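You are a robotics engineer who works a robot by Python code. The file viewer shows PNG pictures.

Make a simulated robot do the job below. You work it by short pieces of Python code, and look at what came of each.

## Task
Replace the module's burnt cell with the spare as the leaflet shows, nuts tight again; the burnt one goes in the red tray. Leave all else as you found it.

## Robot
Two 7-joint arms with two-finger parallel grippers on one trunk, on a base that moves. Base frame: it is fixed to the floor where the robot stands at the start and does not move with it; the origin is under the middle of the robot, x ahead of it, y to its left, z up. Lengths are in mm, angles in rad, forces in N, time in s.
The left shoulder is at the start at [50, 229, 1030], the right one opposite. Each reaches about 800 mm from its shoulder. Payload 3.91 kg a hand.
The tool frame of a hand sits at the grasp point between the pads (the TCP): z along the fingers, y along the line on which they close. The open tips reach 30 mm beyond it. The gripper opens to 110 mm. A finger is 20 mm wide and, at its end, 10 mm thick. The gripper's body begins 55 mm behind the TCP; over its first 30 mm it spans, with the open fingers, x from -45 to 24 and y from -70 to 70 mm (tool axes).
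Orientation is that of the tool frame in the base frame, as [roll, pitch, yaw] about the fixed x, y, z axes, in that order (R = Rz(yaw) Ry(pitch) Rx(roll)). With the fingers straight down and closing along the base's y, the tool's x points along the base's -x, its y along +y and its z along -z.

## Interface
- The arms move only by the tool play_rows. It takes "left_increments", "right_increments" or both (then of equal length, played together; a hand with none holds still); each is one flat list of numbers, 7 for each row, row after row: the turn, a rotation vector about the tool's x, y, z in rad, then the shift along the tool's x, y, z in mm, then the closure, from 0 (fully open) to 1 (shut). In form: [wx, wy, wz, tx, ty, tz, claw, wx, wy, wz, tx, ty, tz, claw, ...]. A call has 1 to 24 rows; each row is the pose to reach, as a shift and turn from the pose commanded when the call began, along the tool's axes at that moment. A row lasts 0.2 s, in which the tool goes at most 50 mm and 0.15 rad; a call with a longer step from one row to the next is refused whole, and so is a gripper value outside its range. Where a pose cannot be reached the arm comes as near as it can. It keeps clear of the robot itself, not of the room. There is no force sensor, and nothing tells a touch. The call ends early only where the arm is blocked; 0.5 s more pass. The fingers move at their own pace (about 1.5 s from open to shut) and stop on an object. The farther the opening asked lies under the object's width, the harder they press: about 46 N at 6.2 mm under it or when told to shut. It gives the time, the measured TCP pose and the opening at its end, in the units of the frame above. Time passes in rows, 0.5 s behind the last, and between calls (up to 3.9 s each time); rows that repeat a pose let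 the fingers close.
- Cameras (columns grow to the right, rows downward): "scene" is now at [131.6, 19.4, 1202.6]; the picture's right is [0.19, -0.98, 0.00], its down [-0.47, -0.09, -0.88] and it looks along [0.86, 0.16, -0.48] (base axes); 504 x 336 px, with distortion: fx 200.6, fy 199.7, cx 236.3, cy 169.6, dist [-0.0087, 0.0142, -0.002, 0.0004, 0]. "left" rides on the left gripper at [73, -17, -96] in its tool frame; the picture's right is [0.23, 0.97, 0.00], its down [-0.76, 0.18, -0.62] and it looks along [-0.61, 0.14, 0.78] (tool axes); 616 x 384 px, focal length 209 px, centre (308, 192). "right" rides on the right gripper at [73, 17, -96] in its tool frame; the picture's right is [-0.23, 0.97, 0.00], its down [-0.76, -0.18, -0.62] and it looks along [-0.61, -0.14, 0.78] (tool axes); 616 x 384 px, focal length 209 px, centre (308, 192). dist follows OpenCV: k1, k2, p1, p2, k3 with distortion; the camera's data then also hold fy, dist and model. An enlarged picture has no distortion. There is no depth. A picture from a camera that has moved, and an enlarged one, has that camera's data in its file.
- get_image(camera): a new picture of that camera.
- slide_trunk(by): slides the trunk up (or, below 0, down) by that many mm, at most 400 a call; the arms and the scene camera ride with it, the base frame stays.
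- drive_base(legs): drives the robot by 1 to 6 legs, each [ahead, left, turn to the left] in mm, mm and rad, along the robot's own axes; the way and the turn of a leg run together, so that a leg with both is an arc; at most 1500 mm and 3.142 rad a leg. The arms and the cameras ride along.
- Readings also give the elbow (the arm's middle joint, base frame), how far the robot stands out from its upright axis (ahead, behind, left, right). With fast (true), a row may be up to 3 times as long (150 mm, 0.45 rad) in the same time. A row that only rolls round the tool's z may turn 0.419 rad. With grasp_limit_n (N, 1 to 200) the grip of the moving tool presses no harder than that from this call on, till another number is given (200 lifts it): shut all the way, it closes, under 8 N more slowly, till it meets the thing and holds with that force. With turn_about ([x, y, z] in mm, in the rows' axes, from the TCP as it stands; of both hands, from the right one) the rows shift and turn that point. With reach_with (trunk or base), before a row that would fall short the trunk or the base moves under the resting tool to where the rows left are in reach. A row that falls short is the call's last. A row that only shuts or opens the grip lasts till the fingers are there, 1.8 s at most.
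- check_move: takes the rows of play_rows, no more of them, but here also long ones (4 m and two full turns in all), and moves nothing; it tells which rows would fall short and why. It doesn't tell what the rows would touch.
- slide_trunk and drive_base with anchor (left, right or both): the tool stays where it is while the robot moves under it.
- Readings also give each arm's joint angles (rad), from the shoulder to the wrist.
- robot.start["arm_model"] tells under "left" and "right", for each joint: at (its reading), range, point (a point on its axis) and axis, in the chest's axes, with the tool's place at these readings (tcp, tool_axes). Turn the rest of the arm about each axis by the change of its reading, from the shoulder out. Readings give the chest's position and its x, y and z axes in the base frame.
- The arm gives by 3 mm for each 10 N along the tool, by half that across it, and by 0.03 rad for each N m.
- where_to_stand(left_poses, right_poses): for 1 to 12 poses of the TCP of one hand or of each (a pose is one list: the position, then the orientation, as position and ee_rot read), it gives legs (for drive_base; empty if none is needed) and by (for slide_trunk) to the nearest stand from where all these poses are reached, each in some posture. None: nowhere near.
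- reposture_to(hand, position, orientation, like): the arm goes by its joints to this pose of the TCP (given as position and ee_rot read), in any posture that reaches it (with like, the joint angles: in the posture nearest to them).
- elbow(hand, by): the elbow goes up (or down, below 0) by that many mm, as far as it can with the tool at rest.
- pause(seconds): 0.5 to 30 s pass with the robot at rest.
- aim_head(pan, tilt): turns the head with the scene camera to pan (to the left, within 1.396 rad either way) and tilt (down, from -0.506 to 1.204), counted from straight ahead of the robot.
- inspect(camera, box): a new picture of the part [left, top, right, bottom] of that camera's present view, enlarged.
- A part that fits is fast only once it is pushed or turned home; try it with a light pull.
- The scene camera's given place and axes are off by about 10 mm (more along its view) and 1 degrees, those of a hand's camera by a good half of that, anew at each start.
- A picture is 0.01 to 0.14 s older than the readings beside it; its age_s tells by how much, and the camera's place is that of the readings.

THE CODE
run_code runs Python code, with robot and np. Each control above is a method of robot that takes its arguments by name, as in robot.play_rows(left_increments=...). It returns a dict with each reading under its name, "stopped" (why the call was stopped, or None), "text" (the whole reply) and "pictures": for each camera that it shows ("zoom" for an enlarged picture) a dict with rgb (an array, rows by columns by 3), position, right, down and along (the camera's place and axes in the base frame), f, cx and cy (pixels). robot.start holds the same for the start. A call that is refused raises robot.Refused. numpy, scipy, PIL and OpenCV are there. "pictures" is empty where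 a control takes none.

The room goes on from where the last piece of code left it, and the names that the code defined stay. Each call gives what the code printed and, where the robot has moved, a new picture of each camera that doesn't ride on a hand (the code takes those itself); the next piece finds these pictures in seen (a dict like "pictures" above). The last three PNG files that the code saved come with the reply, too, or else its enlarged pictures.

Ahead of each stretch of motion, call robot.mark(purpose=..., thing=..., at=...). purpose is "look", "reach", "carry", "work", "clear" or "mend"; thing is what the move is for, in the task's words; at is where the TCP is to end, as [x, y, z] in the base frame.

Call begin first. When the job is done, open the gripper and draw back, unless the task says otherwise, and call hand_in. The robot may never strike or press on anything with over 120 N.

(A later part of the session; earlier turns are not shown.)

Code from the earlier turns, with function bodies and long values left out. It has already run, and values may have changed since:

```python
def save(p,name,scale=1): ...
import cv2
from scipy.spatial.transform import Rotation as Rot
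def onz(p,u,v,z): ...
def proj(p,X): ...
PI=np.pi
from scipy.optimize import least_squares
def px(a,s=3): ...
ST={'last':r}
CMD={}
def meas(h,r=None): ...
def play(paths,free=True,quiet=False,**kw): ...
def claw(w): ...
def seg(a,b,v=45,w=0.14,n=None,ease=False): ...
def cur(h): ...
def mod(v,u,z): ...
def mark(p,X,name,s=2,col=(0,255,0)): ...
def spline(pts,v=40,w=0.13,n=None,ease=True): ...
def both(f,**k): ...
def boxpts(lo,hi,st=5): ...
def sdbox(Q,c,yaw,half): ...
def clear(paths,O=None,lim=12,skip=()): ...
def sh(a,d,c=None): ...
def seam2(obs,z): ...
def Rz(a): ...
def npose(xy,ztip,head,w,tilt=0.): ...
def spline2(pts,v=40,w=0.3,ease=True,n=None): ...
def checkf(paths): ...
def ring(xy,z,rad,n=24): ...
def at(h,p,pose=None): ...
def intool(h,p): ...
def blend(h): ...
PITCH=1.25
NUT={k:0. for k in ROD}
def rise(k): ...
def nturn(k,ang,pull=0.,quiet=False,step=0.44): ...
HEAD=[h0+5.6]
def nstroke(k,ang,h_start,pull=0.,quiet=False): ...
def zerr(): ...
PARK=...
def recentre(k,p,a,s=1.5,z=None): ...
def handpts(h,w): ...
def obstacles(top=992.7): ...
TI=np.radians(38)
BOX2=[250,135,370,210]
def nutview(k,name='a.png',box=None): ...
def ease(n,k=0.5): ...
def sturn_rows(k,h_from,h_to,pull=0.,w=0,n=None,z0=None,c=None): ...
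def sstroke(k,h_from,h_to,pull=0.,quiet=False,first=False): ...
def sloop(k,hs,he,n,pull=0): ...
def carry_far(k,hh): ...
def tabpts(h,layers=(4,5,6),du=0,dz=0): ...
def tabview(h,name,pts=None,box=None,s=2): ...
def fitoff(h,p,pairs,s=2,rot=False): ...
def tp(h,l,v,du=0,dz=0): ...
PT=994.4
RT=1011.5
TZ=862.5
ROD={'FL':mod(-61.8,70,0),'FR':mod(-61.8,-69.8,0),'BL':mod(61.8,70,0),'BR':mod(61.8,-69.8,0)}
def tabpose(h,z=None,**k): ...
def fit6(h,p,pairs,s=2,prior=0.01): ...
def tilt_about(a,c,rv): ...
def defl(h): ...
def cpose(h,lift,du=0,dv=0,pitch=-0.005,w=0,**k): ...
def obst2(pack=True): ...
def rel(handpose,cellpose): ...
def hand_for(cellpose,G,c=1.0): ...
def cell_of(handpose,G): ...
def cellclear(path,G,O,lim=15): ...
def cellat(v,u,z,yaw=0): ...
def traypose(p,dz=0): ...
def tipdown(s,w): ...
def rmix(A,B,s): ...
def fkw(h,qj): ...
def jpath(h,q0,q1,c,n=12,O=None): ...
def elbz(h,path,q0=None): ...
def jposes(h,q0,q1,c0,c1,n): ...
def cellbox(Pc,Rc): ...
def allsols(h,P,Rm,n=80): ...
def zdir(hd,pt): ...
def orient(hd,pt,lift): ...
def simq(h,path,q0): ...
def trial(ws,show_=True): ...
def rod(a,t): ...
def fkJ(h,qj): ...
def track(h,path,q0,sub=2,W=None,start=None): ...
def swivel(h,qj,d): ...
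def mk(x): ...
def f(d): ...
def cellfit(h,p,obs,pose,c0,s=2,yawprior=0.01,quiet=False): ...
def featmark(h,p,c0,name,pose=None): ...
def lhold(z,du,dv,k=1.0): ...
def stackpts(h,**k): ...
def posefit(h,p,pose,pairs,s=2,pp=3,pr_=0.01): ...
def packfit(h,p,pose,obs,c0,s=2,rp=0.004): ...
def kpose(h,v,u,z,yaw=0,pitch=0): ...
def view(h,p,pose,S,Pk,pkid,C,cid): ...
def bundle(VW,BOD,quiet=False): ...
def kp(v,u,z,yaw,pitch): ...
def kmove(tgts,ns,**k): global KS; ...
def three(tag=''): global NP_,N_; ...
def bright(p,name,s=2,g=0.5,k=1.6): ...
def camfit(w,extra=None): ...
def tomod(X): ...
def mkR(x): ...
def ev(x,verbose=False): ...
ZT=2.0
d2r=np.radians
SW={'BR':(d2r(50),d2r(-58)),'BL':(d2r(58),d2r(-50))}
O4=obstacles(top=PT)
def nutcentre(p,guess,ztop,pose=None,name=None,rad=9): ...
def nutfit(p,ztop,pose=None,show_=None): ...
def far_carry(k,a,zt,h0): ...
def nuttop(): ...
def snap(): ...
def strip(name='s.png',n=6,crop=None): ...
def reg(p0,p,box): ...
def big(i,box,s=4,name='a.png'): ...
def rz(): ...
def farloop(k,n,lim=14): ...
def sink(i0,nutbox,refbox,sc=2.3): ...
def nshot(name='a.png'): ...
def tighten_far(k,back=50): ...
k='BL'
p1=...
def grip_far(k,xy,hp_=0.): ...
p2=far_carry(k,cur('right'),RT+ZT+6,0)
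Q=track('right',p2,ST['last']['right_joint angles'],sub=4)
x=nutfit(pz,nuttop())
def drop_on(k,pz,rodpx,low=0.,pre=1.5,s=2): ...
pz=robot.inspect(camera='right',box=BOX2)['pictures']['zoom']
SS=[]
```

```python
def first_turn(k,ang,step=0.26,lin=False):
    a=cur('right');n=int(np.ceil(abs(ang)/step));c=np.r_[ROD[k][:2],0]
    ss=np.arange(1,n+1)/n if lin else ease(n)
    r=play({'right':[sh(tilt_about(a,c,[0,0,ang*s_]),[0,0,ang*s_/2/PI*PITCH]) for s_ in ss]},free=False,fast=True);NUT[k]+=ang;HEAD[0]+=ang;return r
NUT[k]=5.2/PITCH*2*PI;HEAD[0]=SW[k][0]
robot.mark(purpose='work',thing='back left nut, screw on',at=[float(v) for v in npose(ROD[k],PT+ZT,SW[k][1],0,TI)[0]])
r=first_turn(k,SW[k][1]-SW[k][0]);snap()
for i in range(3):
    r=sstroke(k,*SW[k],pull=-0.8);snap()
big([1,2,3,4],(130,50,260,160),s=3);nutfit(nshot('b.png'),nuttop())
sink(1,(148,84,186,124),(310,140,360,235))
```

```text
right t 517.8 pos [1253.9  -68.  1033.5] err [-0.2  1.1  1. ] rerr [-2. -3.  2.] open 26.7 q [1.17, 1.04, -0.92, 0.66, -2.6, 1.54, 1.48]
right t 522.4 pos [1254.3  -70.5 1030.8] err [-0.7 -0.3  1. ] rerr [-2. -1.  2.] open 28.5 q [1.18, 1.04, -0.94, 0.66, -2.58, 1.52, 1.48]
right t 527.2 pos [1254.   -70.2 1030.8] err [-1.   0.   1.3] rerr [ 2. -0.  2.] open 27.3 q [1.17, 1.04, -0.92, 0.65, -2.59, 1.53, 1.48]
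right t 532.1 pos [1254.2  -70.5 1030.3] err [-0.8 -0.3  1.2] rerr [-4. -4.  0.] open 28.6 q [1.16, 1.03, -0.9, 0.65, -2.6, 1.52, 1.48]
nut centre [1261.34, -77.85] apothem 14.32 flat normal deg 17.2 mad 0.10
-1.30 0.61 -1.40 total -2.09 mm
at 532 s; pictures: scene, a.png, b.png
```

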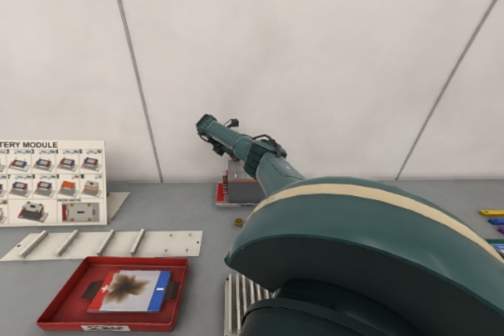

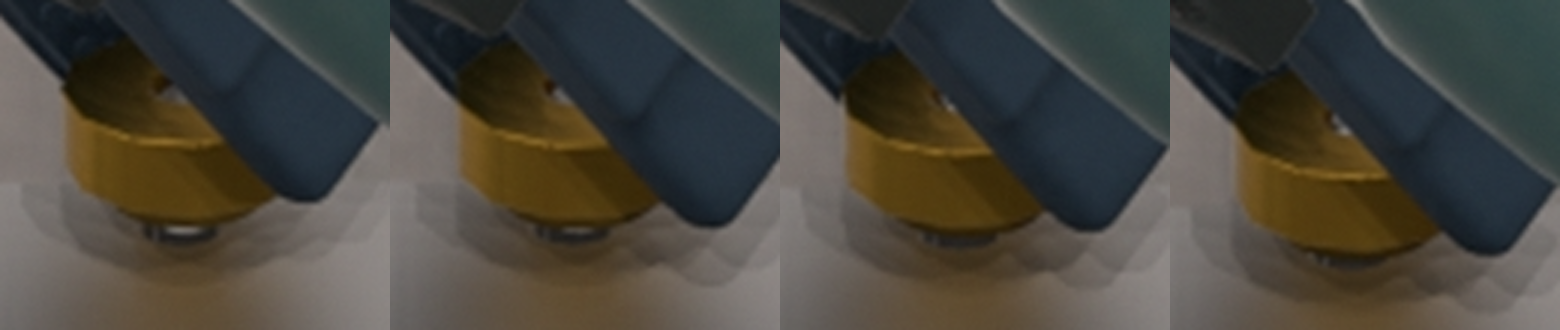

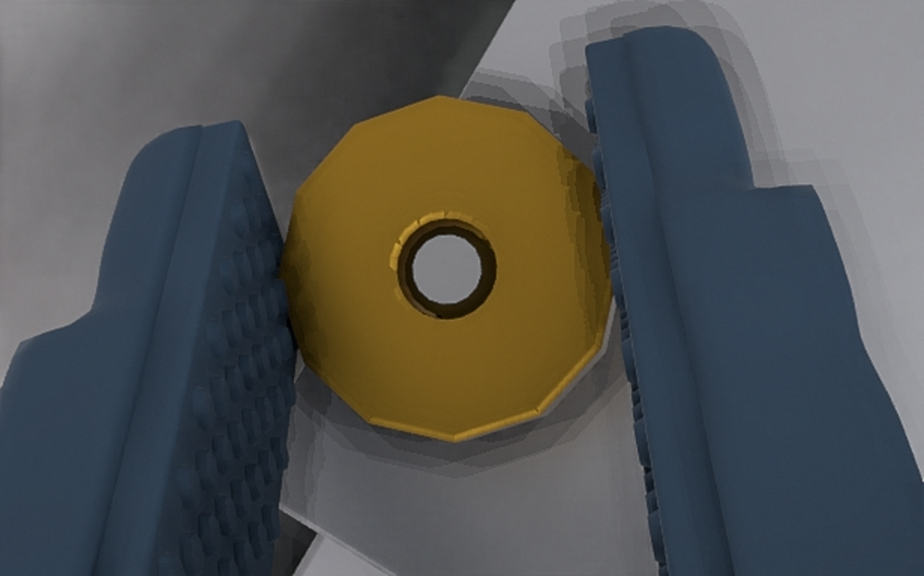

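```python
farloop(k,10,lim=9)
n_=len(SS);big([n_-7,n_-5,n_-2,n_-1],(130,50,260,160),s=3);x0_=nutfit(nshot('b.png'),nuttop())
sink(1,(148,84,186,124),(100,105,135,150))
```

```text
right t 536.8 pos [1254.1  -70.2 1030.5] err [-0.9  0.   1. ] rerr [-2. -1. -2.] open 28.0 q [1.18, 1.04, -0.93, 0.65, -2.58, 1.52, 1.48]
right t 541.7 pos [1254.1  -69.6 1030. ] err [-0.9  0.6  0.9] rerr [-5. -3. -8.] open 26.9 q [1.16, 1.03, -0.92, 0.64, -2.6, 1.52, 1.49]
right t 546.3 pos [1254.2  -69.8 1029.6] err [-0.8  0.4  0.8] rerr [-4. -2. -0.] open 28.7 q [1.15, 1.03, -0.9, 0.65, -2.61, 1.52, 1.48]
right t 551.1 pos [1255.4  -71.2 1028.1] err [ 0.4 -1.  -0.3] rerr [-2. -5. -5.] open 26.8 q [1.15, 1.03, -0.89, 0.64, -2.61, 1.52, 1.48]
right t 555.8 pos [1255.2  -70.9 1028.4] err [ 0.2 -0.7  0.4] rerr [-4.  0. -2.] open 28.8 q [1.17, 1.03, -0.93, 0.64, -2.59, 1.52, 1.48]
right t 560.5 pos [1253.5  -68.4 1027.7] err [-1.5  1.8  0.1] rerr [0. 3. 4.] open 27.0 q [1.17, 1.03, -0.93, 0.65, -2.58, 1.52, 1.48]
right t 565.4 pos [1254.8  -69.8 1028.9] err [-0.2  0.4  1.6] rerr [-2. -1. -3.] open 28.6 q [1.16, 1.03, -0.92, 0.65, -2.59, 1.52, 1.49]
right t 570.2 pos [1254.7  -69.7 1028.7] err [-0.3  0.5  1.8] rerr [-2. -3. -1.] open 28.1 q [1.18, 1.04, -0.95, 0.65, -2.57, 1.52, 1.49]
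right t 575.2 pos [1255.8  -70.7 1027.3] err [ 0.8 -0.5  0.8] rerr [-4. -5. -1.] open 27.1 q [1.15, 1.03, -0.9, 0.65, -2.6, 1.52, 1.49]
right t 580.1 pos [1255.9  -70.9 1027.6] err [ 0.9 -0.7  1.4] rerr [-2. -3.  7.] open 27.0 q [1.18, 1.04, -0.96, 0.66, -2.56, 1.51, 1.49]
turns left 0.0
nut centre [1260.95, -77.56] apothem 14.21 flat normal deg 3.1 mad 0.14
0.61 -0.04 0.54 0.54 0.38 0.20 0.47 0.35 0.61 0.42 0.22 0.17 -0.09 total 4.36 mm
at 580 s; pictures: scene, a.png, b.png
```

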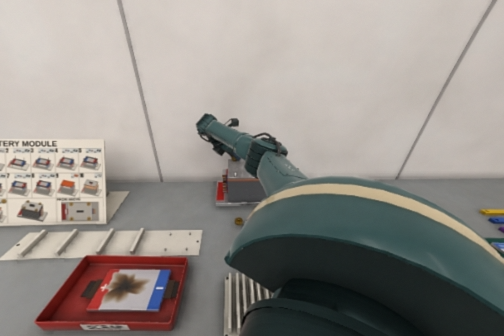

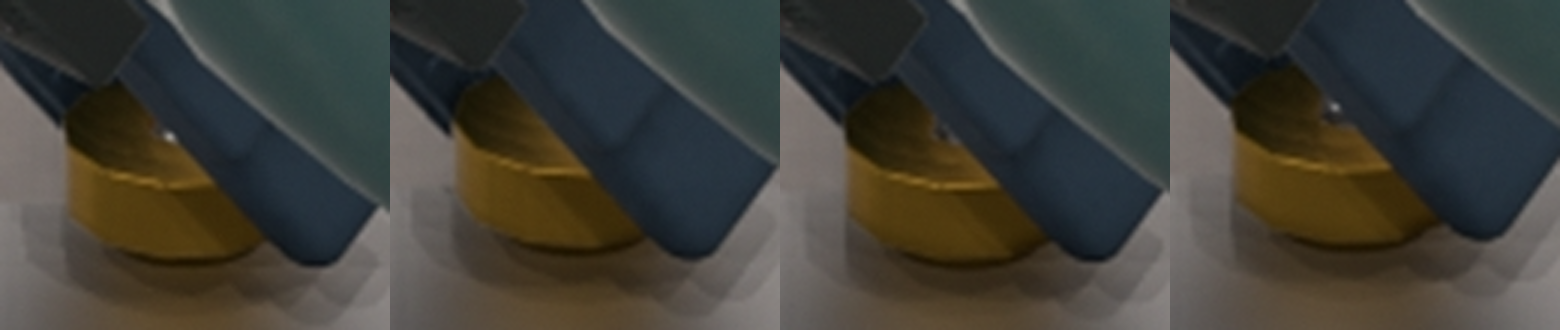

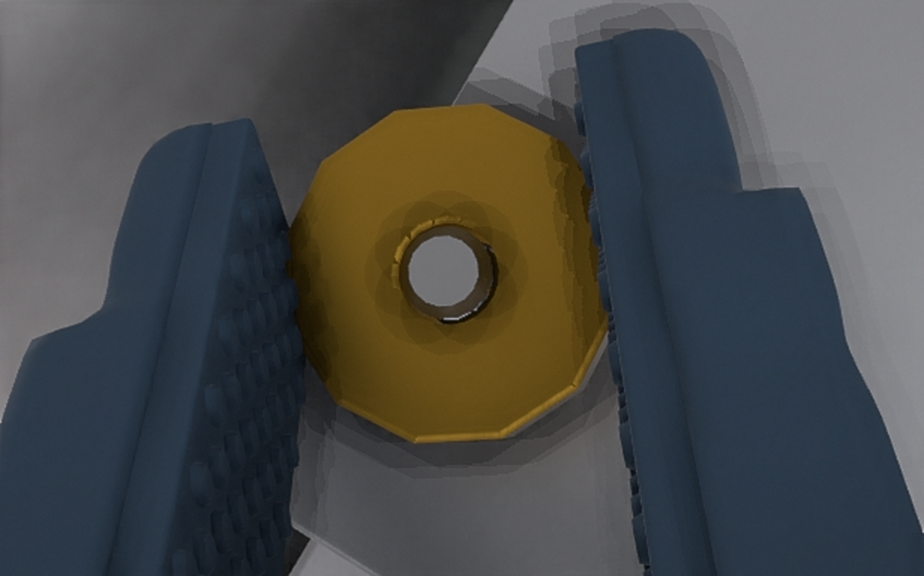

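```python
def phase(): return nutfit(nshot(),nuttop(),pose=(CMD['right'][0],meas('right')[1]))[3]
def last_far(k):
    z=PT+ZT;h0,h1=SW[k];hm=h1+d2r(20)
    rows=[npose(ROD[k],z,HEAD[0],0,TI),npose(ROD[k],z,HEAD[0],40,TI)]+[npose(ROD[k],z,HEAD[0]+(h0-HEAD[0])*s_,40,TI) for s_ in ease(7)]+[npose(ROD[k],z,h0,36,TI),npose(ROD[k],z,h0,0,TI)]+[npose(ROD[k],z,h0+(hm-h0)*s_,0,TI) for s_ in ease(8)]
    play({'right':rows},free=False,fast=True);p1_=phase()
    play({'right':[npose(ROD[k],z,hm+(h1-hm)*s_,0,TI) for s_ in ease(3)]},free=False);p2_=phase();HEAD[0]=h1
    print('nut moved %.1f deg of 20'%((np.degrees(p1_-p2_)+5)%30-5))
last_far(k)
```

```text
right t 584.7 pos [1253.4  -73.  1027. ] err [ 0.7 -0.1  0.8] rerr [-3. -4. 15.] open 27.1 q [0.95, 1.25, -0.87, 1.0, -2.43, 1.37, 1.33]
nut centre [1261.04, -77.61] apothem 14.27 flat normal deg 24.6 mad 0.14
right t 585.7 pos [1255.2  -71.3 1025.9] err [ 0.2 -1.1 -0.3] rerr [-0. -3. 17.] open 27.1 q [1.14, 1.04, -0.89, 0.67, -2.6, 1.51, 1.48]
nut centre [1261.17, -77.39] apothem 14.27 flat normal deg 5.6 mad 0.14
nut moved 19.1 deg of 20
at 586 s; pictures: scene, a.png
```

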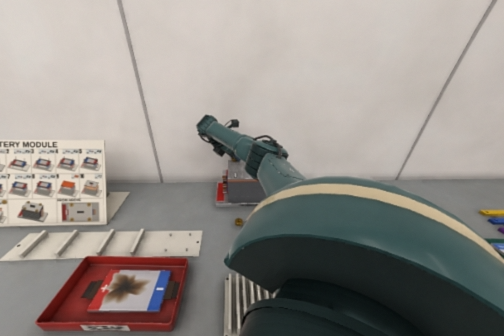

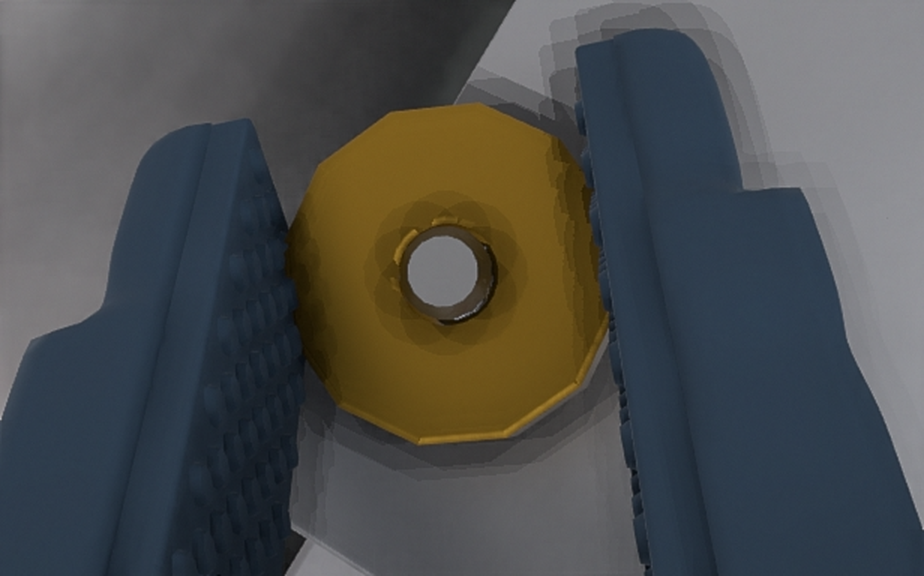

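```python
def more_far(k,back=90):
    z=PT+ZT;h1=HEAD[0];h0=h1+d2r(back);hm=h1+d2r(20);n=int(back/15)
    rows=[npose(ROD[k],z,h1,40,TI)]+[npose(ROD[k],z,h1+(h0-h1)*s_,40,TI) for s_ in ease(n)]+[npose(ROD[k],z,h0,36,TI),npose(ROD[k],z,h0,0,TI)]+[npose(ROD[k],z,h0+(hm-h0)*s_,0,TI) for s_ in ease(n)]
    play({'right':rows},free=False,fast=True);p1_=phase()
    play({'right':[npose(ROD[k],z,hm+(h1-hm)*s_,0,TI) for s_ in ease(3)]},free=False);p2_=phase()
    print('nut moved %.1f deg of 20'%((np.degrees(p1_-p2_)+5)%30-5))
more_far(k,90)
```

```text
right t 589.5 pos [1253.2  -72.5 1026.7] err [0.5 0.4 0.5] rerr [-2.  5. 21.] open 27.9 q [0.96, 1.25, -0.88, 1.0, -2.41, 1.36, 1.32]
nut centre [1261.53, -77.9] apothem 14.25 flat normal deg 17.4 mad 0.12
right t 590.5 pos [1254.1  -68.7 1026.4] err [-0.9  1.5  0.2] rerr [0. 2. 5.] open 28.5 q [1.15, 1.03, -0.91, 0.65, -2.59, 1.52, 1.48]
nut centre [1262.02, -78.59] apothem 14.30 flat normal deg 17.9 mad 0.10
nut moved -0.5 deg of 20
at 590 s; pictures: scene, a.png
```

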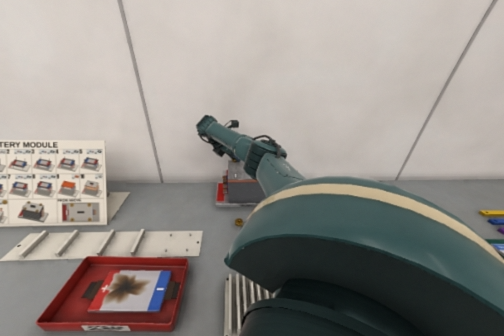

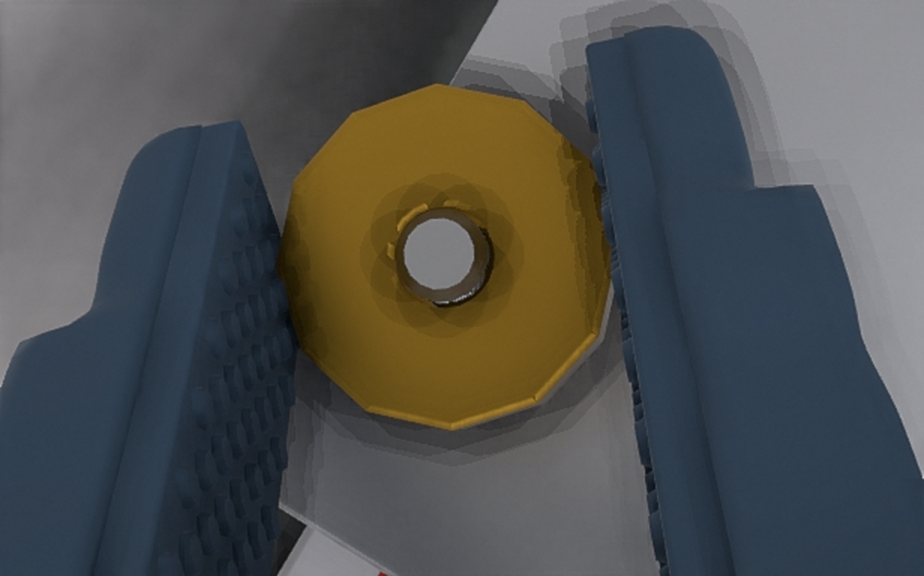

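```python
O4['nutBL']=(np.r_[ROD['BL'][:2],PT+6.5],0,np.array([13,13,6.5]))
a=cur('right');k='FL';o_=sh(a,[0,0,0],claw(42));hp_=d2r(70);TZh=861.0
g1=npose(PARK[k],884,hp_,44)
p1=[o_]+spline2([o_,npose(ROD['BL']+[-4,0,0],1022,HEAD[0],42,TI),npose(ROD['BL']+[-80,0,0],1042,d2r(-25),44,TI*0.75),npose([1065,-82],1025,d2r(35),44,TI*0.15),npose(PARK[k]+[2,0,0],955,d2r(62),44),g1],v=32,w=0.17)
Q=track('right',p1,ST['last']['right_joint angles'],sub=4);print(len(p1),Q[:,7].round(),Q[:,8].max(),Q[-1].round(2).tolist());res=clear({'right':p1},O4,lim=25)
HR={'FL':(d2r(197),d2r(-118)),'FR':(d2r(186),d2r(-129))}
def near_carry(k,a,zt,h0):
    hh=HR[k][0]
    return spline2([a,sh(a,[0,0,25]),npose(PARK[k]+[6,0,0],990,h0+(hh-h0)*0.35,0),npose(PARK[k]+0.5*(ROD[k]-PARK[k]),1046,h0+(hh-h0)*0.75,0),npose(ROD[k],zt,hh,0)],v=30,w=0.2)
p2=near_carry(k,sh(g1,[0,0,-20],1.0),RT+2.8+26,hp_)
p3=[npose(ROD[k],PT+2.8,h_,40) for h_ in np.r_[np.linspace(*HR[k],14),np.linspace(*HR[k][::-1],14)]]
Q=track('right',p2+p3*6,Q[-1,:7],start=g1,sub=4);print(len(p2),Q[:,7].min(),Q[:,8].max(),Q[:,:7].min(0).round(2).tolist(),Q[:,:7].max(0).round(2).tolist());res=clear({'right':p2+p3},O4,lim=25)
```

```text
18 [1181. 1186. 1189. 1193. 1208. 1230. 1247. 1262. 1273. 1280. 1284. 1285. 1285. 1280. 1272. 1266. 1259. 1253.] 2.2246091310381275e-06 [0.71, 1.67, -1.23, 1.67, -1.54, 1.05, -0.17, 1252.69, 0.0]
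clearance {('right', 'fingers', 'wall'): (24.2, 0), ('right', 'fingers', 'stack'): (2.0, 0), ('right', 'fingers', 'rodBL'): (14.3, 1), ('right', 'fingers', 'nutBL'): (2.7, 0), ('right', 'body', 'wall'): (21.0, 0), ('right', 'body', 'stack'): (22.2, 16), ('right', 'fingers', 'table'): (21.5, 17)}
14 1222.328806538587 7.523615483423871e-07 [0.71, 1.48, -1.24, 1.19, -1.67, 1.04, -2.7] [0.97, 1.79, -0.83, 1.73, -1.45, 1.69, 2.8]
clearance {('right', 'fingers', 'table'): (15.1, 0), ('right', 'body', 'stack'): (22.2, 0), ('right', 'fingers', 'stack'): (2.8, 41), ('right', 'fingers', 'rodFL'): (14.4, 20)}
at 590 s; pictures: none, as the robot has not moved
```

```python
robot.mark(purpose='clear',thing='back left nut',at=[float(v) for v in p1[3][0]])
r=play({'right':p1[:1]},free=False,quiet=True)
robot.mark(purpose='reach',thing='front left nut',at=[float(v) for v in npose(PARK[k],TZh+2.8,hp_,0)[0]])
r=play({'right':p1[1:]},fast=True,free=False)
BOXU=[240,105,380,192]
pz=robot.inspect(camera='right',box=BOXU)['pictures']['zoom'];mark(at('right',pz),np.r_[ring(PARK[k]+[-2,0,0],TZh+13,14.8),ring(PARK[k]+[-2,0,0],TZh+13,4.3,8)],'a.png',2)
```

```text
right t 594.8 pos [1031.2  -86.   913.4] err [ 1.2 -1.  -0.6] rerr [2. 6. 2.] open 43.7 q [0.71, 1.66, -1.23, 1.66, -1.53, 1.05, -0.17]
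at 595 s; pictures: scene, a.png
```

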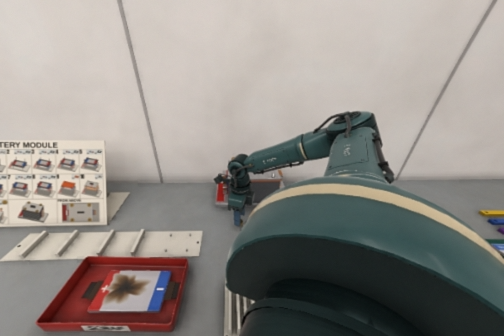

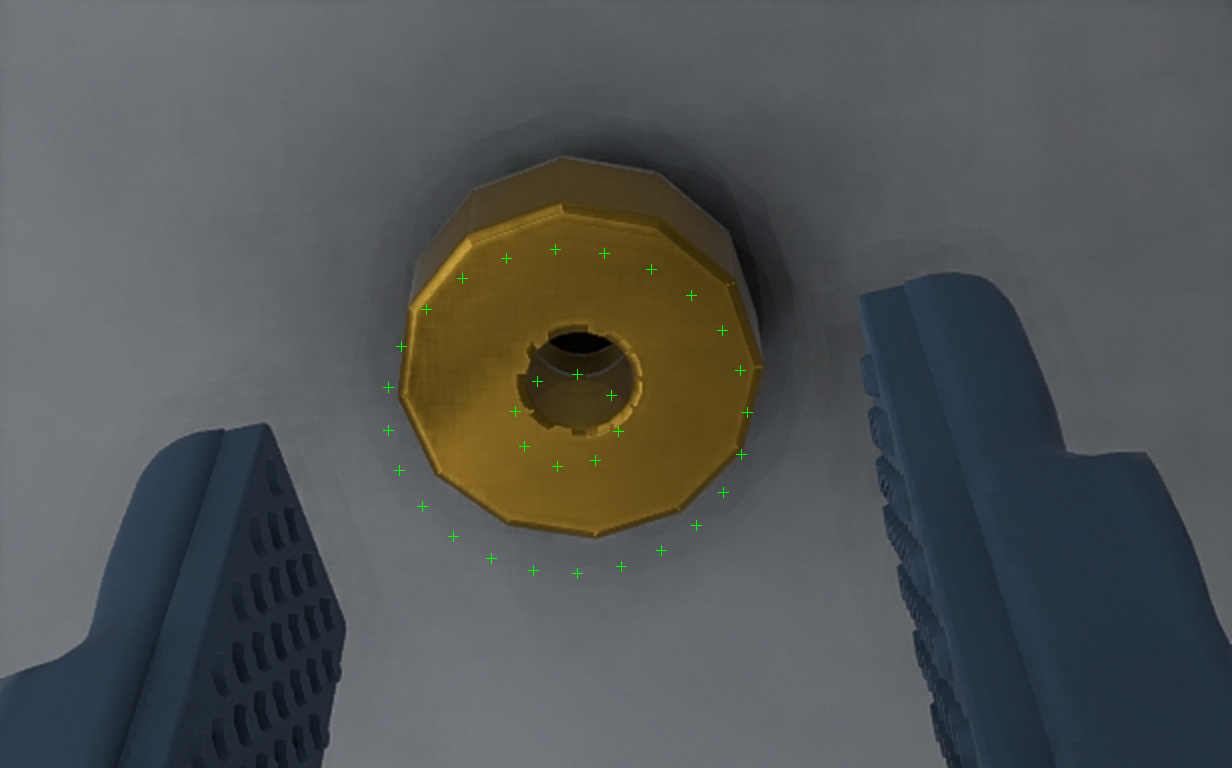

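```python
def prism(x,R_=14.8,H_=9.3):
    an=x[3]+PI/12+np.arange(12)*PI/6;return np.array([[x[0]+R_*np.cos(t),x[1]+R_*np.sin(t),x[2]-dz] for dz in(0.25,H_) for t in an])
def nut3(p,guess,pose=None,name=None,s=2):
    im=p['rgb'].astype(int);m=((im[...,0]-im[...,2])>18)&(im[...,0]>im[...,1])&(im[...,1]>im[...,2])
    m=cv2.morphologyEx(m.astype(np.uint8),cv2.MORPH_OPEN,np.ones((3,3)))
    cs_,_=cv2.findContours(m,cv2.RETR_EXTERNAL,cv2.CHAIN_APPROX_NONE);c=at('right',p,pose);g_=proj(c,np.array(guess[:3]))[0]
    cn=max(cs_,key=lambda q:cv2.contourArea(q)*(cv2.pointPolygonTest(q,(float(g_[0]),float(g_[1])),True)>-40))[::2,0,:].astype(float)
    from scipy.spatial import ConvexHull
    def f(x):
        E=ConvexHull(proj(c,prism(x))).equations;return (cn@E[:,:2].T+E[:,2]).max(1)+0.4
    s_=min((least_squares(f,np.r_[guess[:3],ph],loss='cauchy',f_scale=0.7,x_scale=[1,1,1,0.05]) for ph in(0,0.13,0.26,0.39)),key=lambda s:s.cost)
    x=s_.x;print('nut top',x[:3].round(2).tolist(),'phase %.1f'%np.degrees(x[3]%(PI/6)),'mad %.2f px'%np.median(abs(s_.fun)))
    if name: mark(c,prism(x),name,s)
    return x
V=[(562,205),(470,239),(411,305),(400,396),(437,473),(508,523),(597,537),(682,510),(742,451),(763,367),(734,283),(659,222)]
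c_=at('right',pz);U=np.array([px(b,2) for b in V])
s_=min((least_squares(lambda x:(proj(c_,prism(x)[:12])-U).ravel(),np.r_[PARK[k][:2],874,ph]) for ph in np.arange(6)),key=lambda s:s.cost);print(s_.x[:3],np.degrees(s_.x[3]%(PI/6)),np.sqrt(np.mean(s_.fun**2)))
x=nut3(pz,[1030,-82,874],name='a.png')
```

```text
[1030.8  -82.8  873.9] 16.898717941840573 0.5685870479399041
nut top [1031.16, -82.08, 875.38] phase 16.9 mad 0.33 px
at 595 s; pictures: a.png
```

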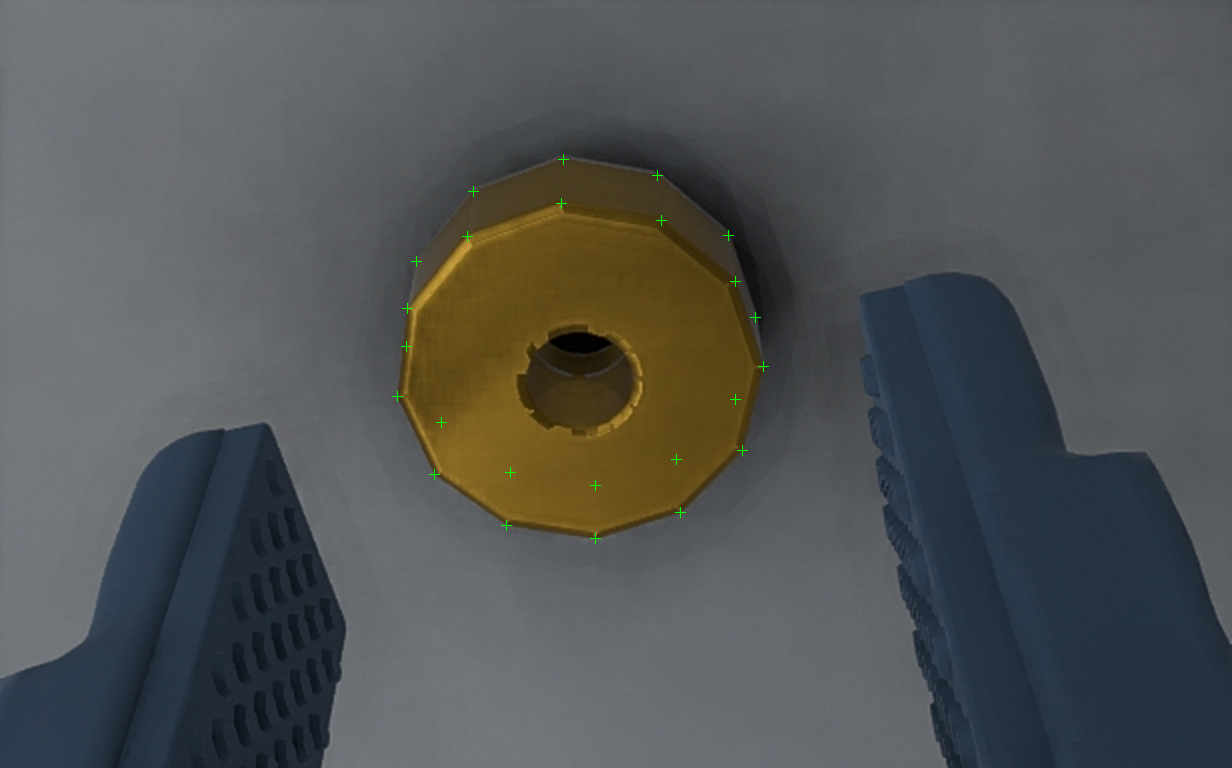

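```python
xy=np.array([1031.0,-82.4]);g=npose(xy,864.5,hp_,40)
r=play({'right':spline([cur('right'),npose(xy,876,hp_,42),g],v=12)+[sh(g,[0,0,0],1.0)]},free=False)
pz=robot.inspect(camera='right',box=BOXU)['pictures']['zoom'];x=nut3(pz,[xy[0],xy[1],875],name='b.png',s=1.5)
assert 25.5<r['right_opening']<30
p2=near_carry(k,cur('right'),RT+2.8+26,hp_);clear({'right':p2},O4,lim=20)
robot.mark(purpose='carry',thing='front left nut',at=[float(v) for v in npose(ROD[k],PT+8,HR[k][0],0)[0]])
r=play({'right':p2},fast=True,free=False)
BOXV=[230,70,390,200]
pz=robot.inspect(camera='right',box=BOXV)['pictures']['zoom'];x=nut3(pz,[ROD[k][0],ROD[k][1],RT+26+13])
mark(at('right',pz),np.r_[prism(x),ring(ROD[k],RT,3,8),ring(ROD[k],PT,4,8)],'a.png',2)
```

```text
right t 596.3 pos [1030.6  -81.2  896.2] err [-0.4  1.2  1.7] rerr [2. 6. 2.] open 27.1 q [0.69, 1.62, -1.25, 1.63, -1.55, 1.02, -0.17]
nut top [1031.3, -81.98, 873.78] phase 17.2 mad 0.58 px
clearance {('right', 'fingers', 'table'): (15.6, 0)}
right t 599.6 pos [1138.7  -74.6 1070. ] err [ 0.8  0.9 -0.3] rerr [6. 1. 3.] open 27.0 q [0.96, 1.48, -0.81, 1.19, -1.68, 1.69, -2.7]
nut top [1137.11, -75.5, 1050.04] phase 24.3 mad 0.54 px
at 600 s; pictures: scene, b.png, a.png
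```

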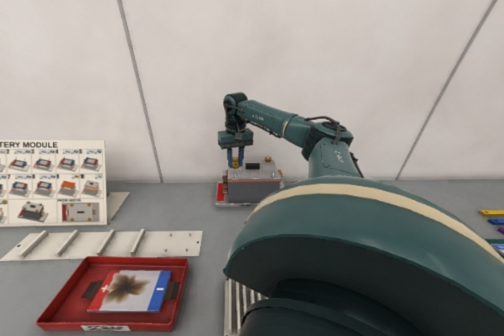

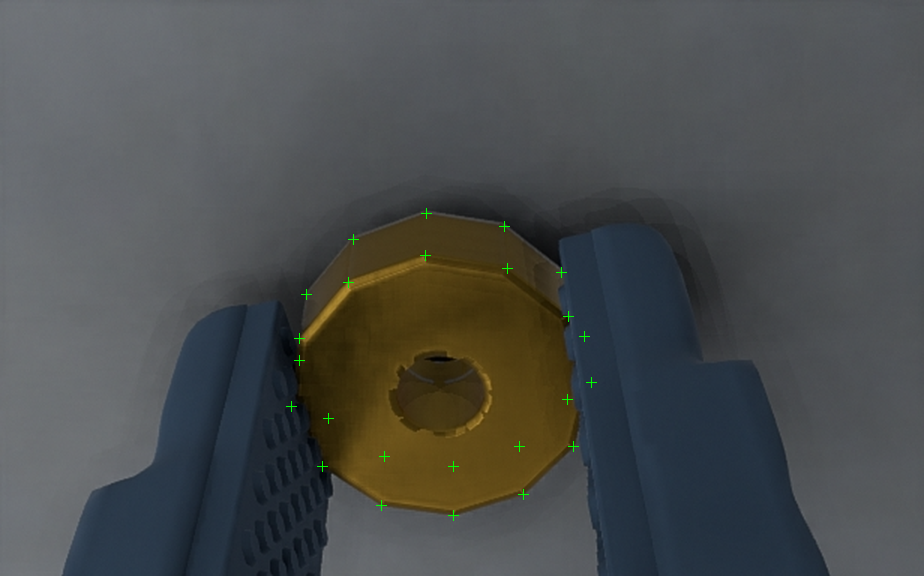

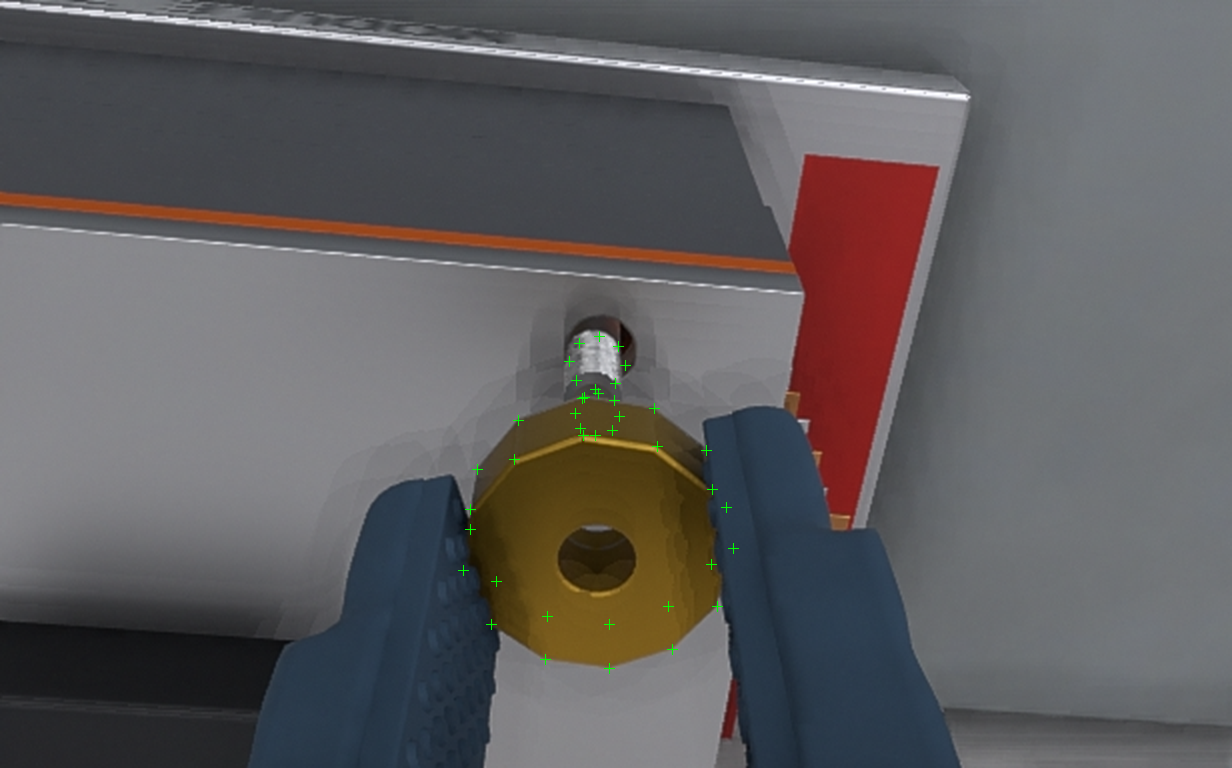

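```python
pw=robot.inspect(camera='right',box=[90,40,400,233])['pictures']['zoom']
mark(at('right',pw),np.r_[ring(ROD['FR'],RT,3,6),ring(ROD['FR'],PT,4,6),[mod(-72.25-1.7,s_*97.7+1.3,PT) for s_ in(1,-1)]],'r.png',2.4)
pt=robot.inspect(camera='right',box=[285,112,335,143])['pictures']['zoom']
mark(at('right',pt),np.r_[ring(ROD[k],RT,3,12),ring(ROD[k],RT-2,4,12),ring(ROD[k],PT,4,12)],'a.png',2)
```

```text
at 600 s; pictures: r.png, a.png
```

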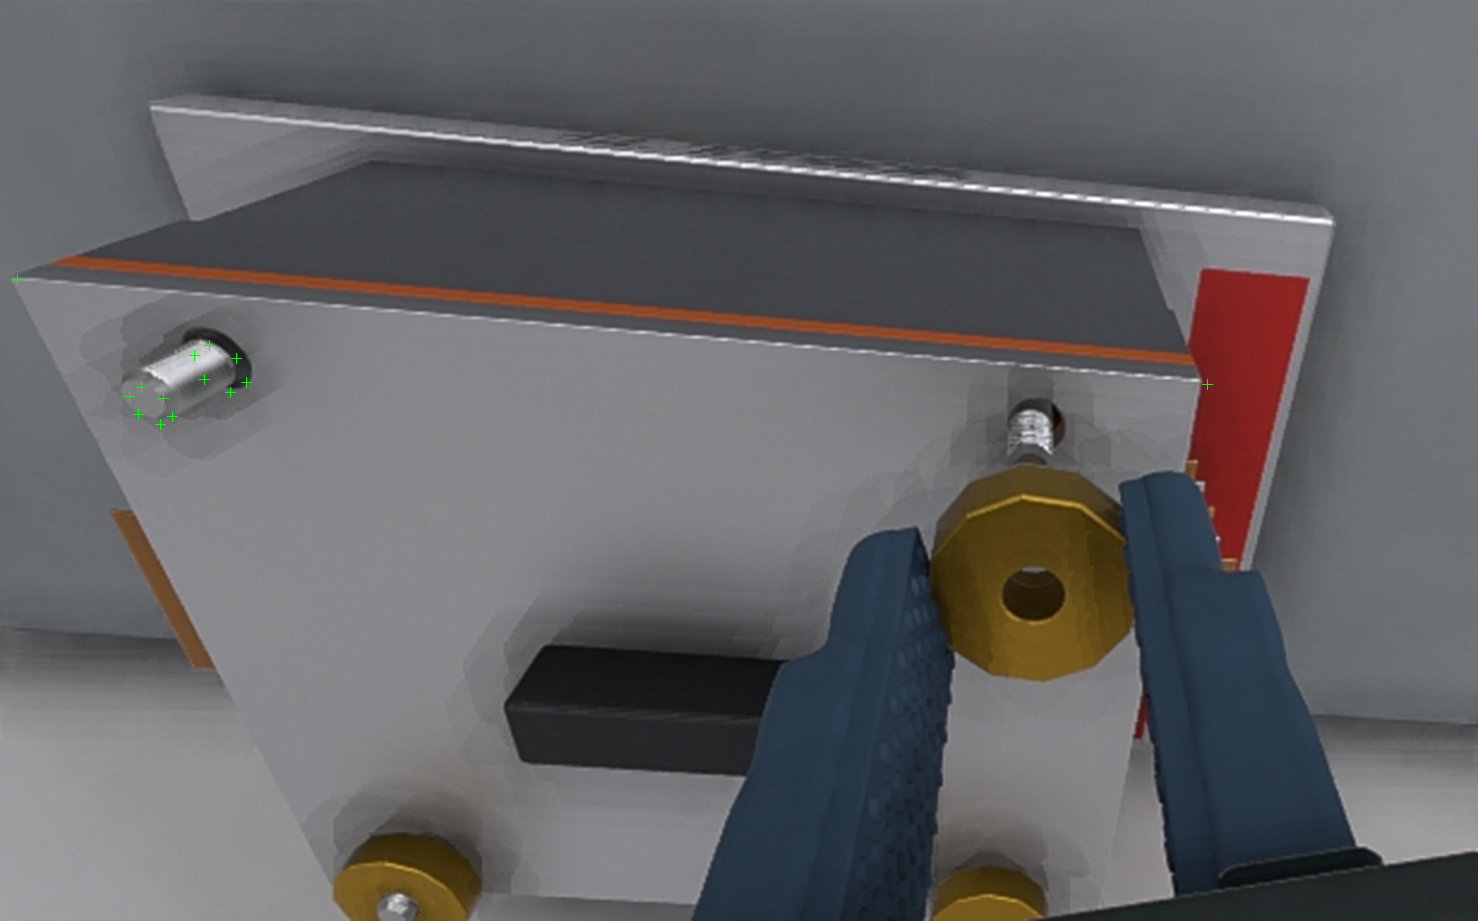

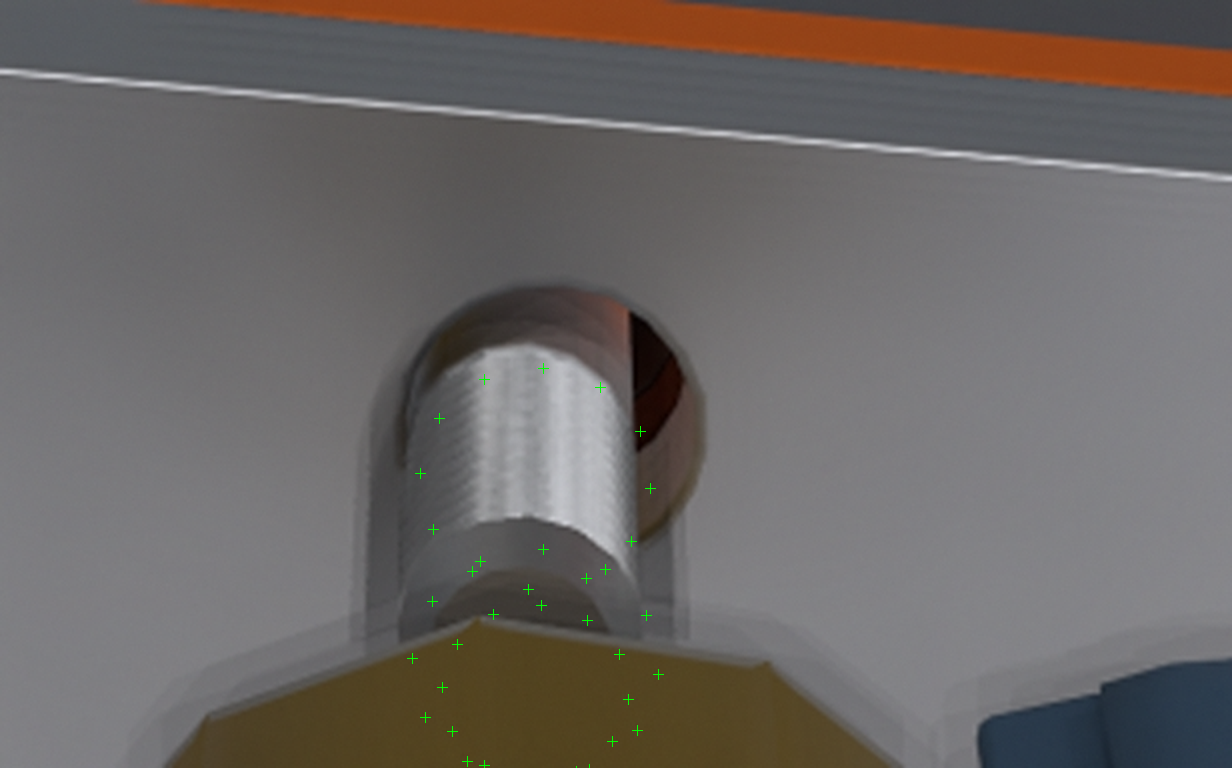

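```python
def fitrods(obs,pr_=0.004):
    P0,R0_=CMD['right']
    def f(d):
        pose=(P0+d[:3],Rot.from_rotvec(d[3:]).as_matrix()@R0_);o=[]
        for p,j,b,s,sig in obs: o.append((proj(at('right',p,pose),np.r_[ROD[j][:2],RT])[0]-px(b,s))/sig)
        return np.r_[np.concatenate(o),d[3:]/pr_,d[2]/2]
    s_=least_squares(f,np.zeros(6),x_scale=[1,1,1,.01,.01,.01]);print('hand off',s_.x[:3].round(2).tolist(),np.round(s_.x[3:]*1000),s_.fun.round(1).tolist());return s_.x
pc_=proj(at('right',pt),np.r_[ROD[k][:2],RT])[0]*2+0.5;print(pc_)
d6=fitrods([(pt,'FL',(521,pc_[1]-34),2,2.0),(pw,'FR',(146,399),2.4,0.8),(pw,'BR',(397,905),2.4,1.0)])
def drop_near(k,x,d6,pre=1.2):
    P0,R0_=CMD['right'];nh=R0_.T@(x[:3]-P0)
    CMD['right']=(P0+d6[:3],Rot.from_rotvec(d6[3:]).as_matrix()@R0_)
    a=cur('right');Rn=npose(ROD[k],0,HR[k][0],0)[1]
    tg=lambda zb:(np.r_[ROD[k][:2],zb+13]-Rn@nh,Rn,1.0)
    print('nut in hand',nh.round(2).tolist(),'shift',(tg(0)[0]-a[0])[:2])
    return play({'right':spline([a,tg(RT+12),tg(RT+3)],n=4,ease=False)+seg(tg(RT+3),tg(PT+5.2-pre),n=5,ease=True)},free=False)
r=drop_near(k,x,d6)
pz=robot.inspect(camera='right',box=BOXU)['pictures']['zoom'];x=nut3(pz,[ROD[k][0],ROD[k][1],PT+18]);mark(at('right',pz),np.r_[prism(x)[:12],ring(ROD[k],RT,3,8)],'a.png',1.5)
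SB=[218,152,258,180];SS=[];snap();save(SS[0],'s.png',2)
```

```text
[535. 693.]
hand off [0.43, 0.65, 0.61] [-2. -8.  1.] [-0.3, -0.2, 0.9, -0.9, -0.4, 2.5, -0.4, -1.9, 0.3, 0.3]
nut in hand [0.71, 0.25, 20.26] shift [ 0.3 -0.7]
right t 601.5 pos [1137.2  -74.5 1034.7] err [-1.4  1.1  3. ] rerr [ 4. 12.  2.] open 27.0 q [0.88, 1.48, -0.85, 1.18, -1.63, 1.59, -2.7]
nut top [1137.63, -75.54, 1011.83] phase 24.5 mad 0.61 px
at 602 s; pictures: scene, a.png, s.png
```

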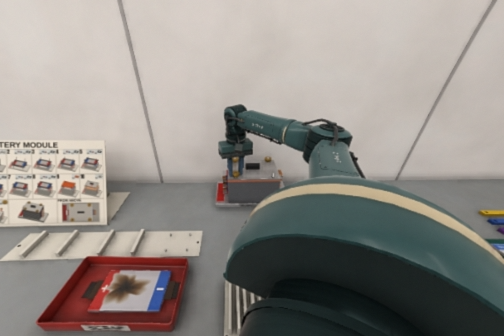

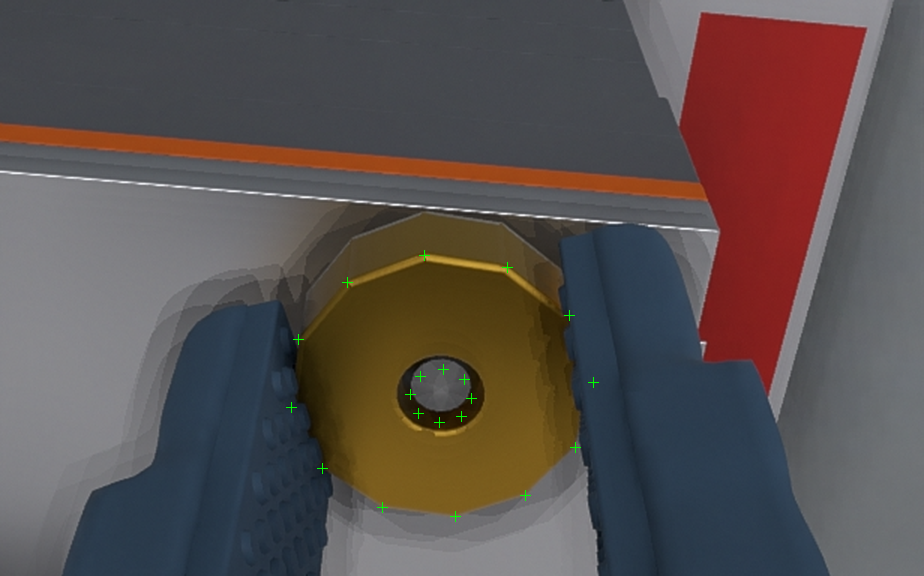

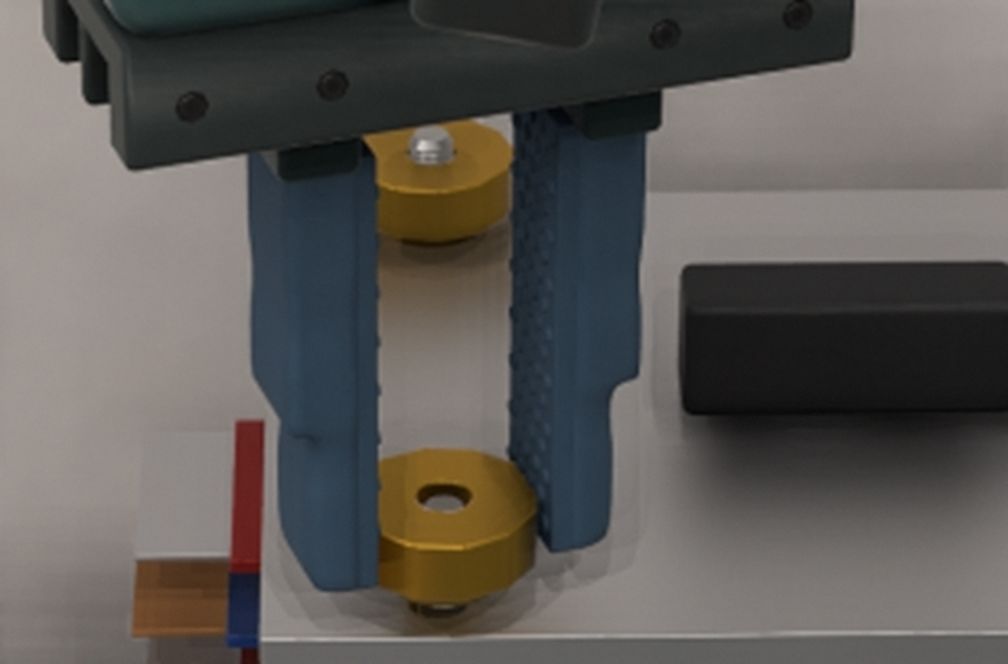

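```python
a=cur('right');b=tilt_about(a,np.r_[ROD[k][:2],PT+12],[0.003,0.008,0]);CMD['right']=b[:2]
NUT[k]=5.2/PITCH*2*PI;HEAD[0]=HR[k][0];ST_=HR[k][1]-HR[k][0]
robot.mark(purpose='work',thing='front left nut, screw on',at=[float(v) for v in npose(ROD[k],PT+2.8,HR[k][1],0)[0]])
def first_near(k):
    a=cur('right');nh=a[1].T@(np.r_[ROD[k][:2],a[0][2]-25]-a[0]);n=13;rows=[]
    for i in range(1,n+1):
        Rn=npose(ROD[k],0,HEAD[0]+ST_*i/n,0)[1];rows.append((np.r_[ROD[k][:2],a[0][2]-25+ST_*i/n/2/PI*PITCH]-Rn@nh,Rn,1.0))
    r=play({'right':rows},free=False,fast=True);NUT[k]+=ST_;HEAD[0]+=ST_;return r
def nview(k,name='a.png'):
    p=robot.inspect(camera='right',box=BOXU)['pictures']['zoom'];x=nut3(p,[ROD[k][0],ROD[k][1],PT+13+rise(k)],pose=(CMD['right'][0],meas('right')[1]));save(p,name,1.5);return x
r=first_near(k);snap();nview(k,'b.png')
r=nstroke(k,ST_,HR[k][0],pull=-0.5);snap();nview(k)
big([0,1,2],(150,190,300,320),s=3,name='s.png')
```

```text
right t 604.6 pos [1137.6  -75.  1034.3] err [-0.8  0.   3.7] rerr [-2. -3. -2.] open 27.0 q [0.78, 1.48, -0.74, 1.2, -1.65, 1.59, 2.81]
nut top [1137.86, -75.69, 1010.65] phase 9.6 mad 0.52 px
right t 611.5 pos [1137.1  -76.5 1030.5] err [-0.8 -1.   0.8] rerr [-4.  0. -3.] open 27.0 q [0.74, 1.48, -0.71, 1.2, -1.65, 1.58, 2.81]
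nut top [1137.71, -75.32, 1012.27] phase 24.5 mad 5.37 px
at 611 s; pictures: scene, b.png, a.png, s.png
```

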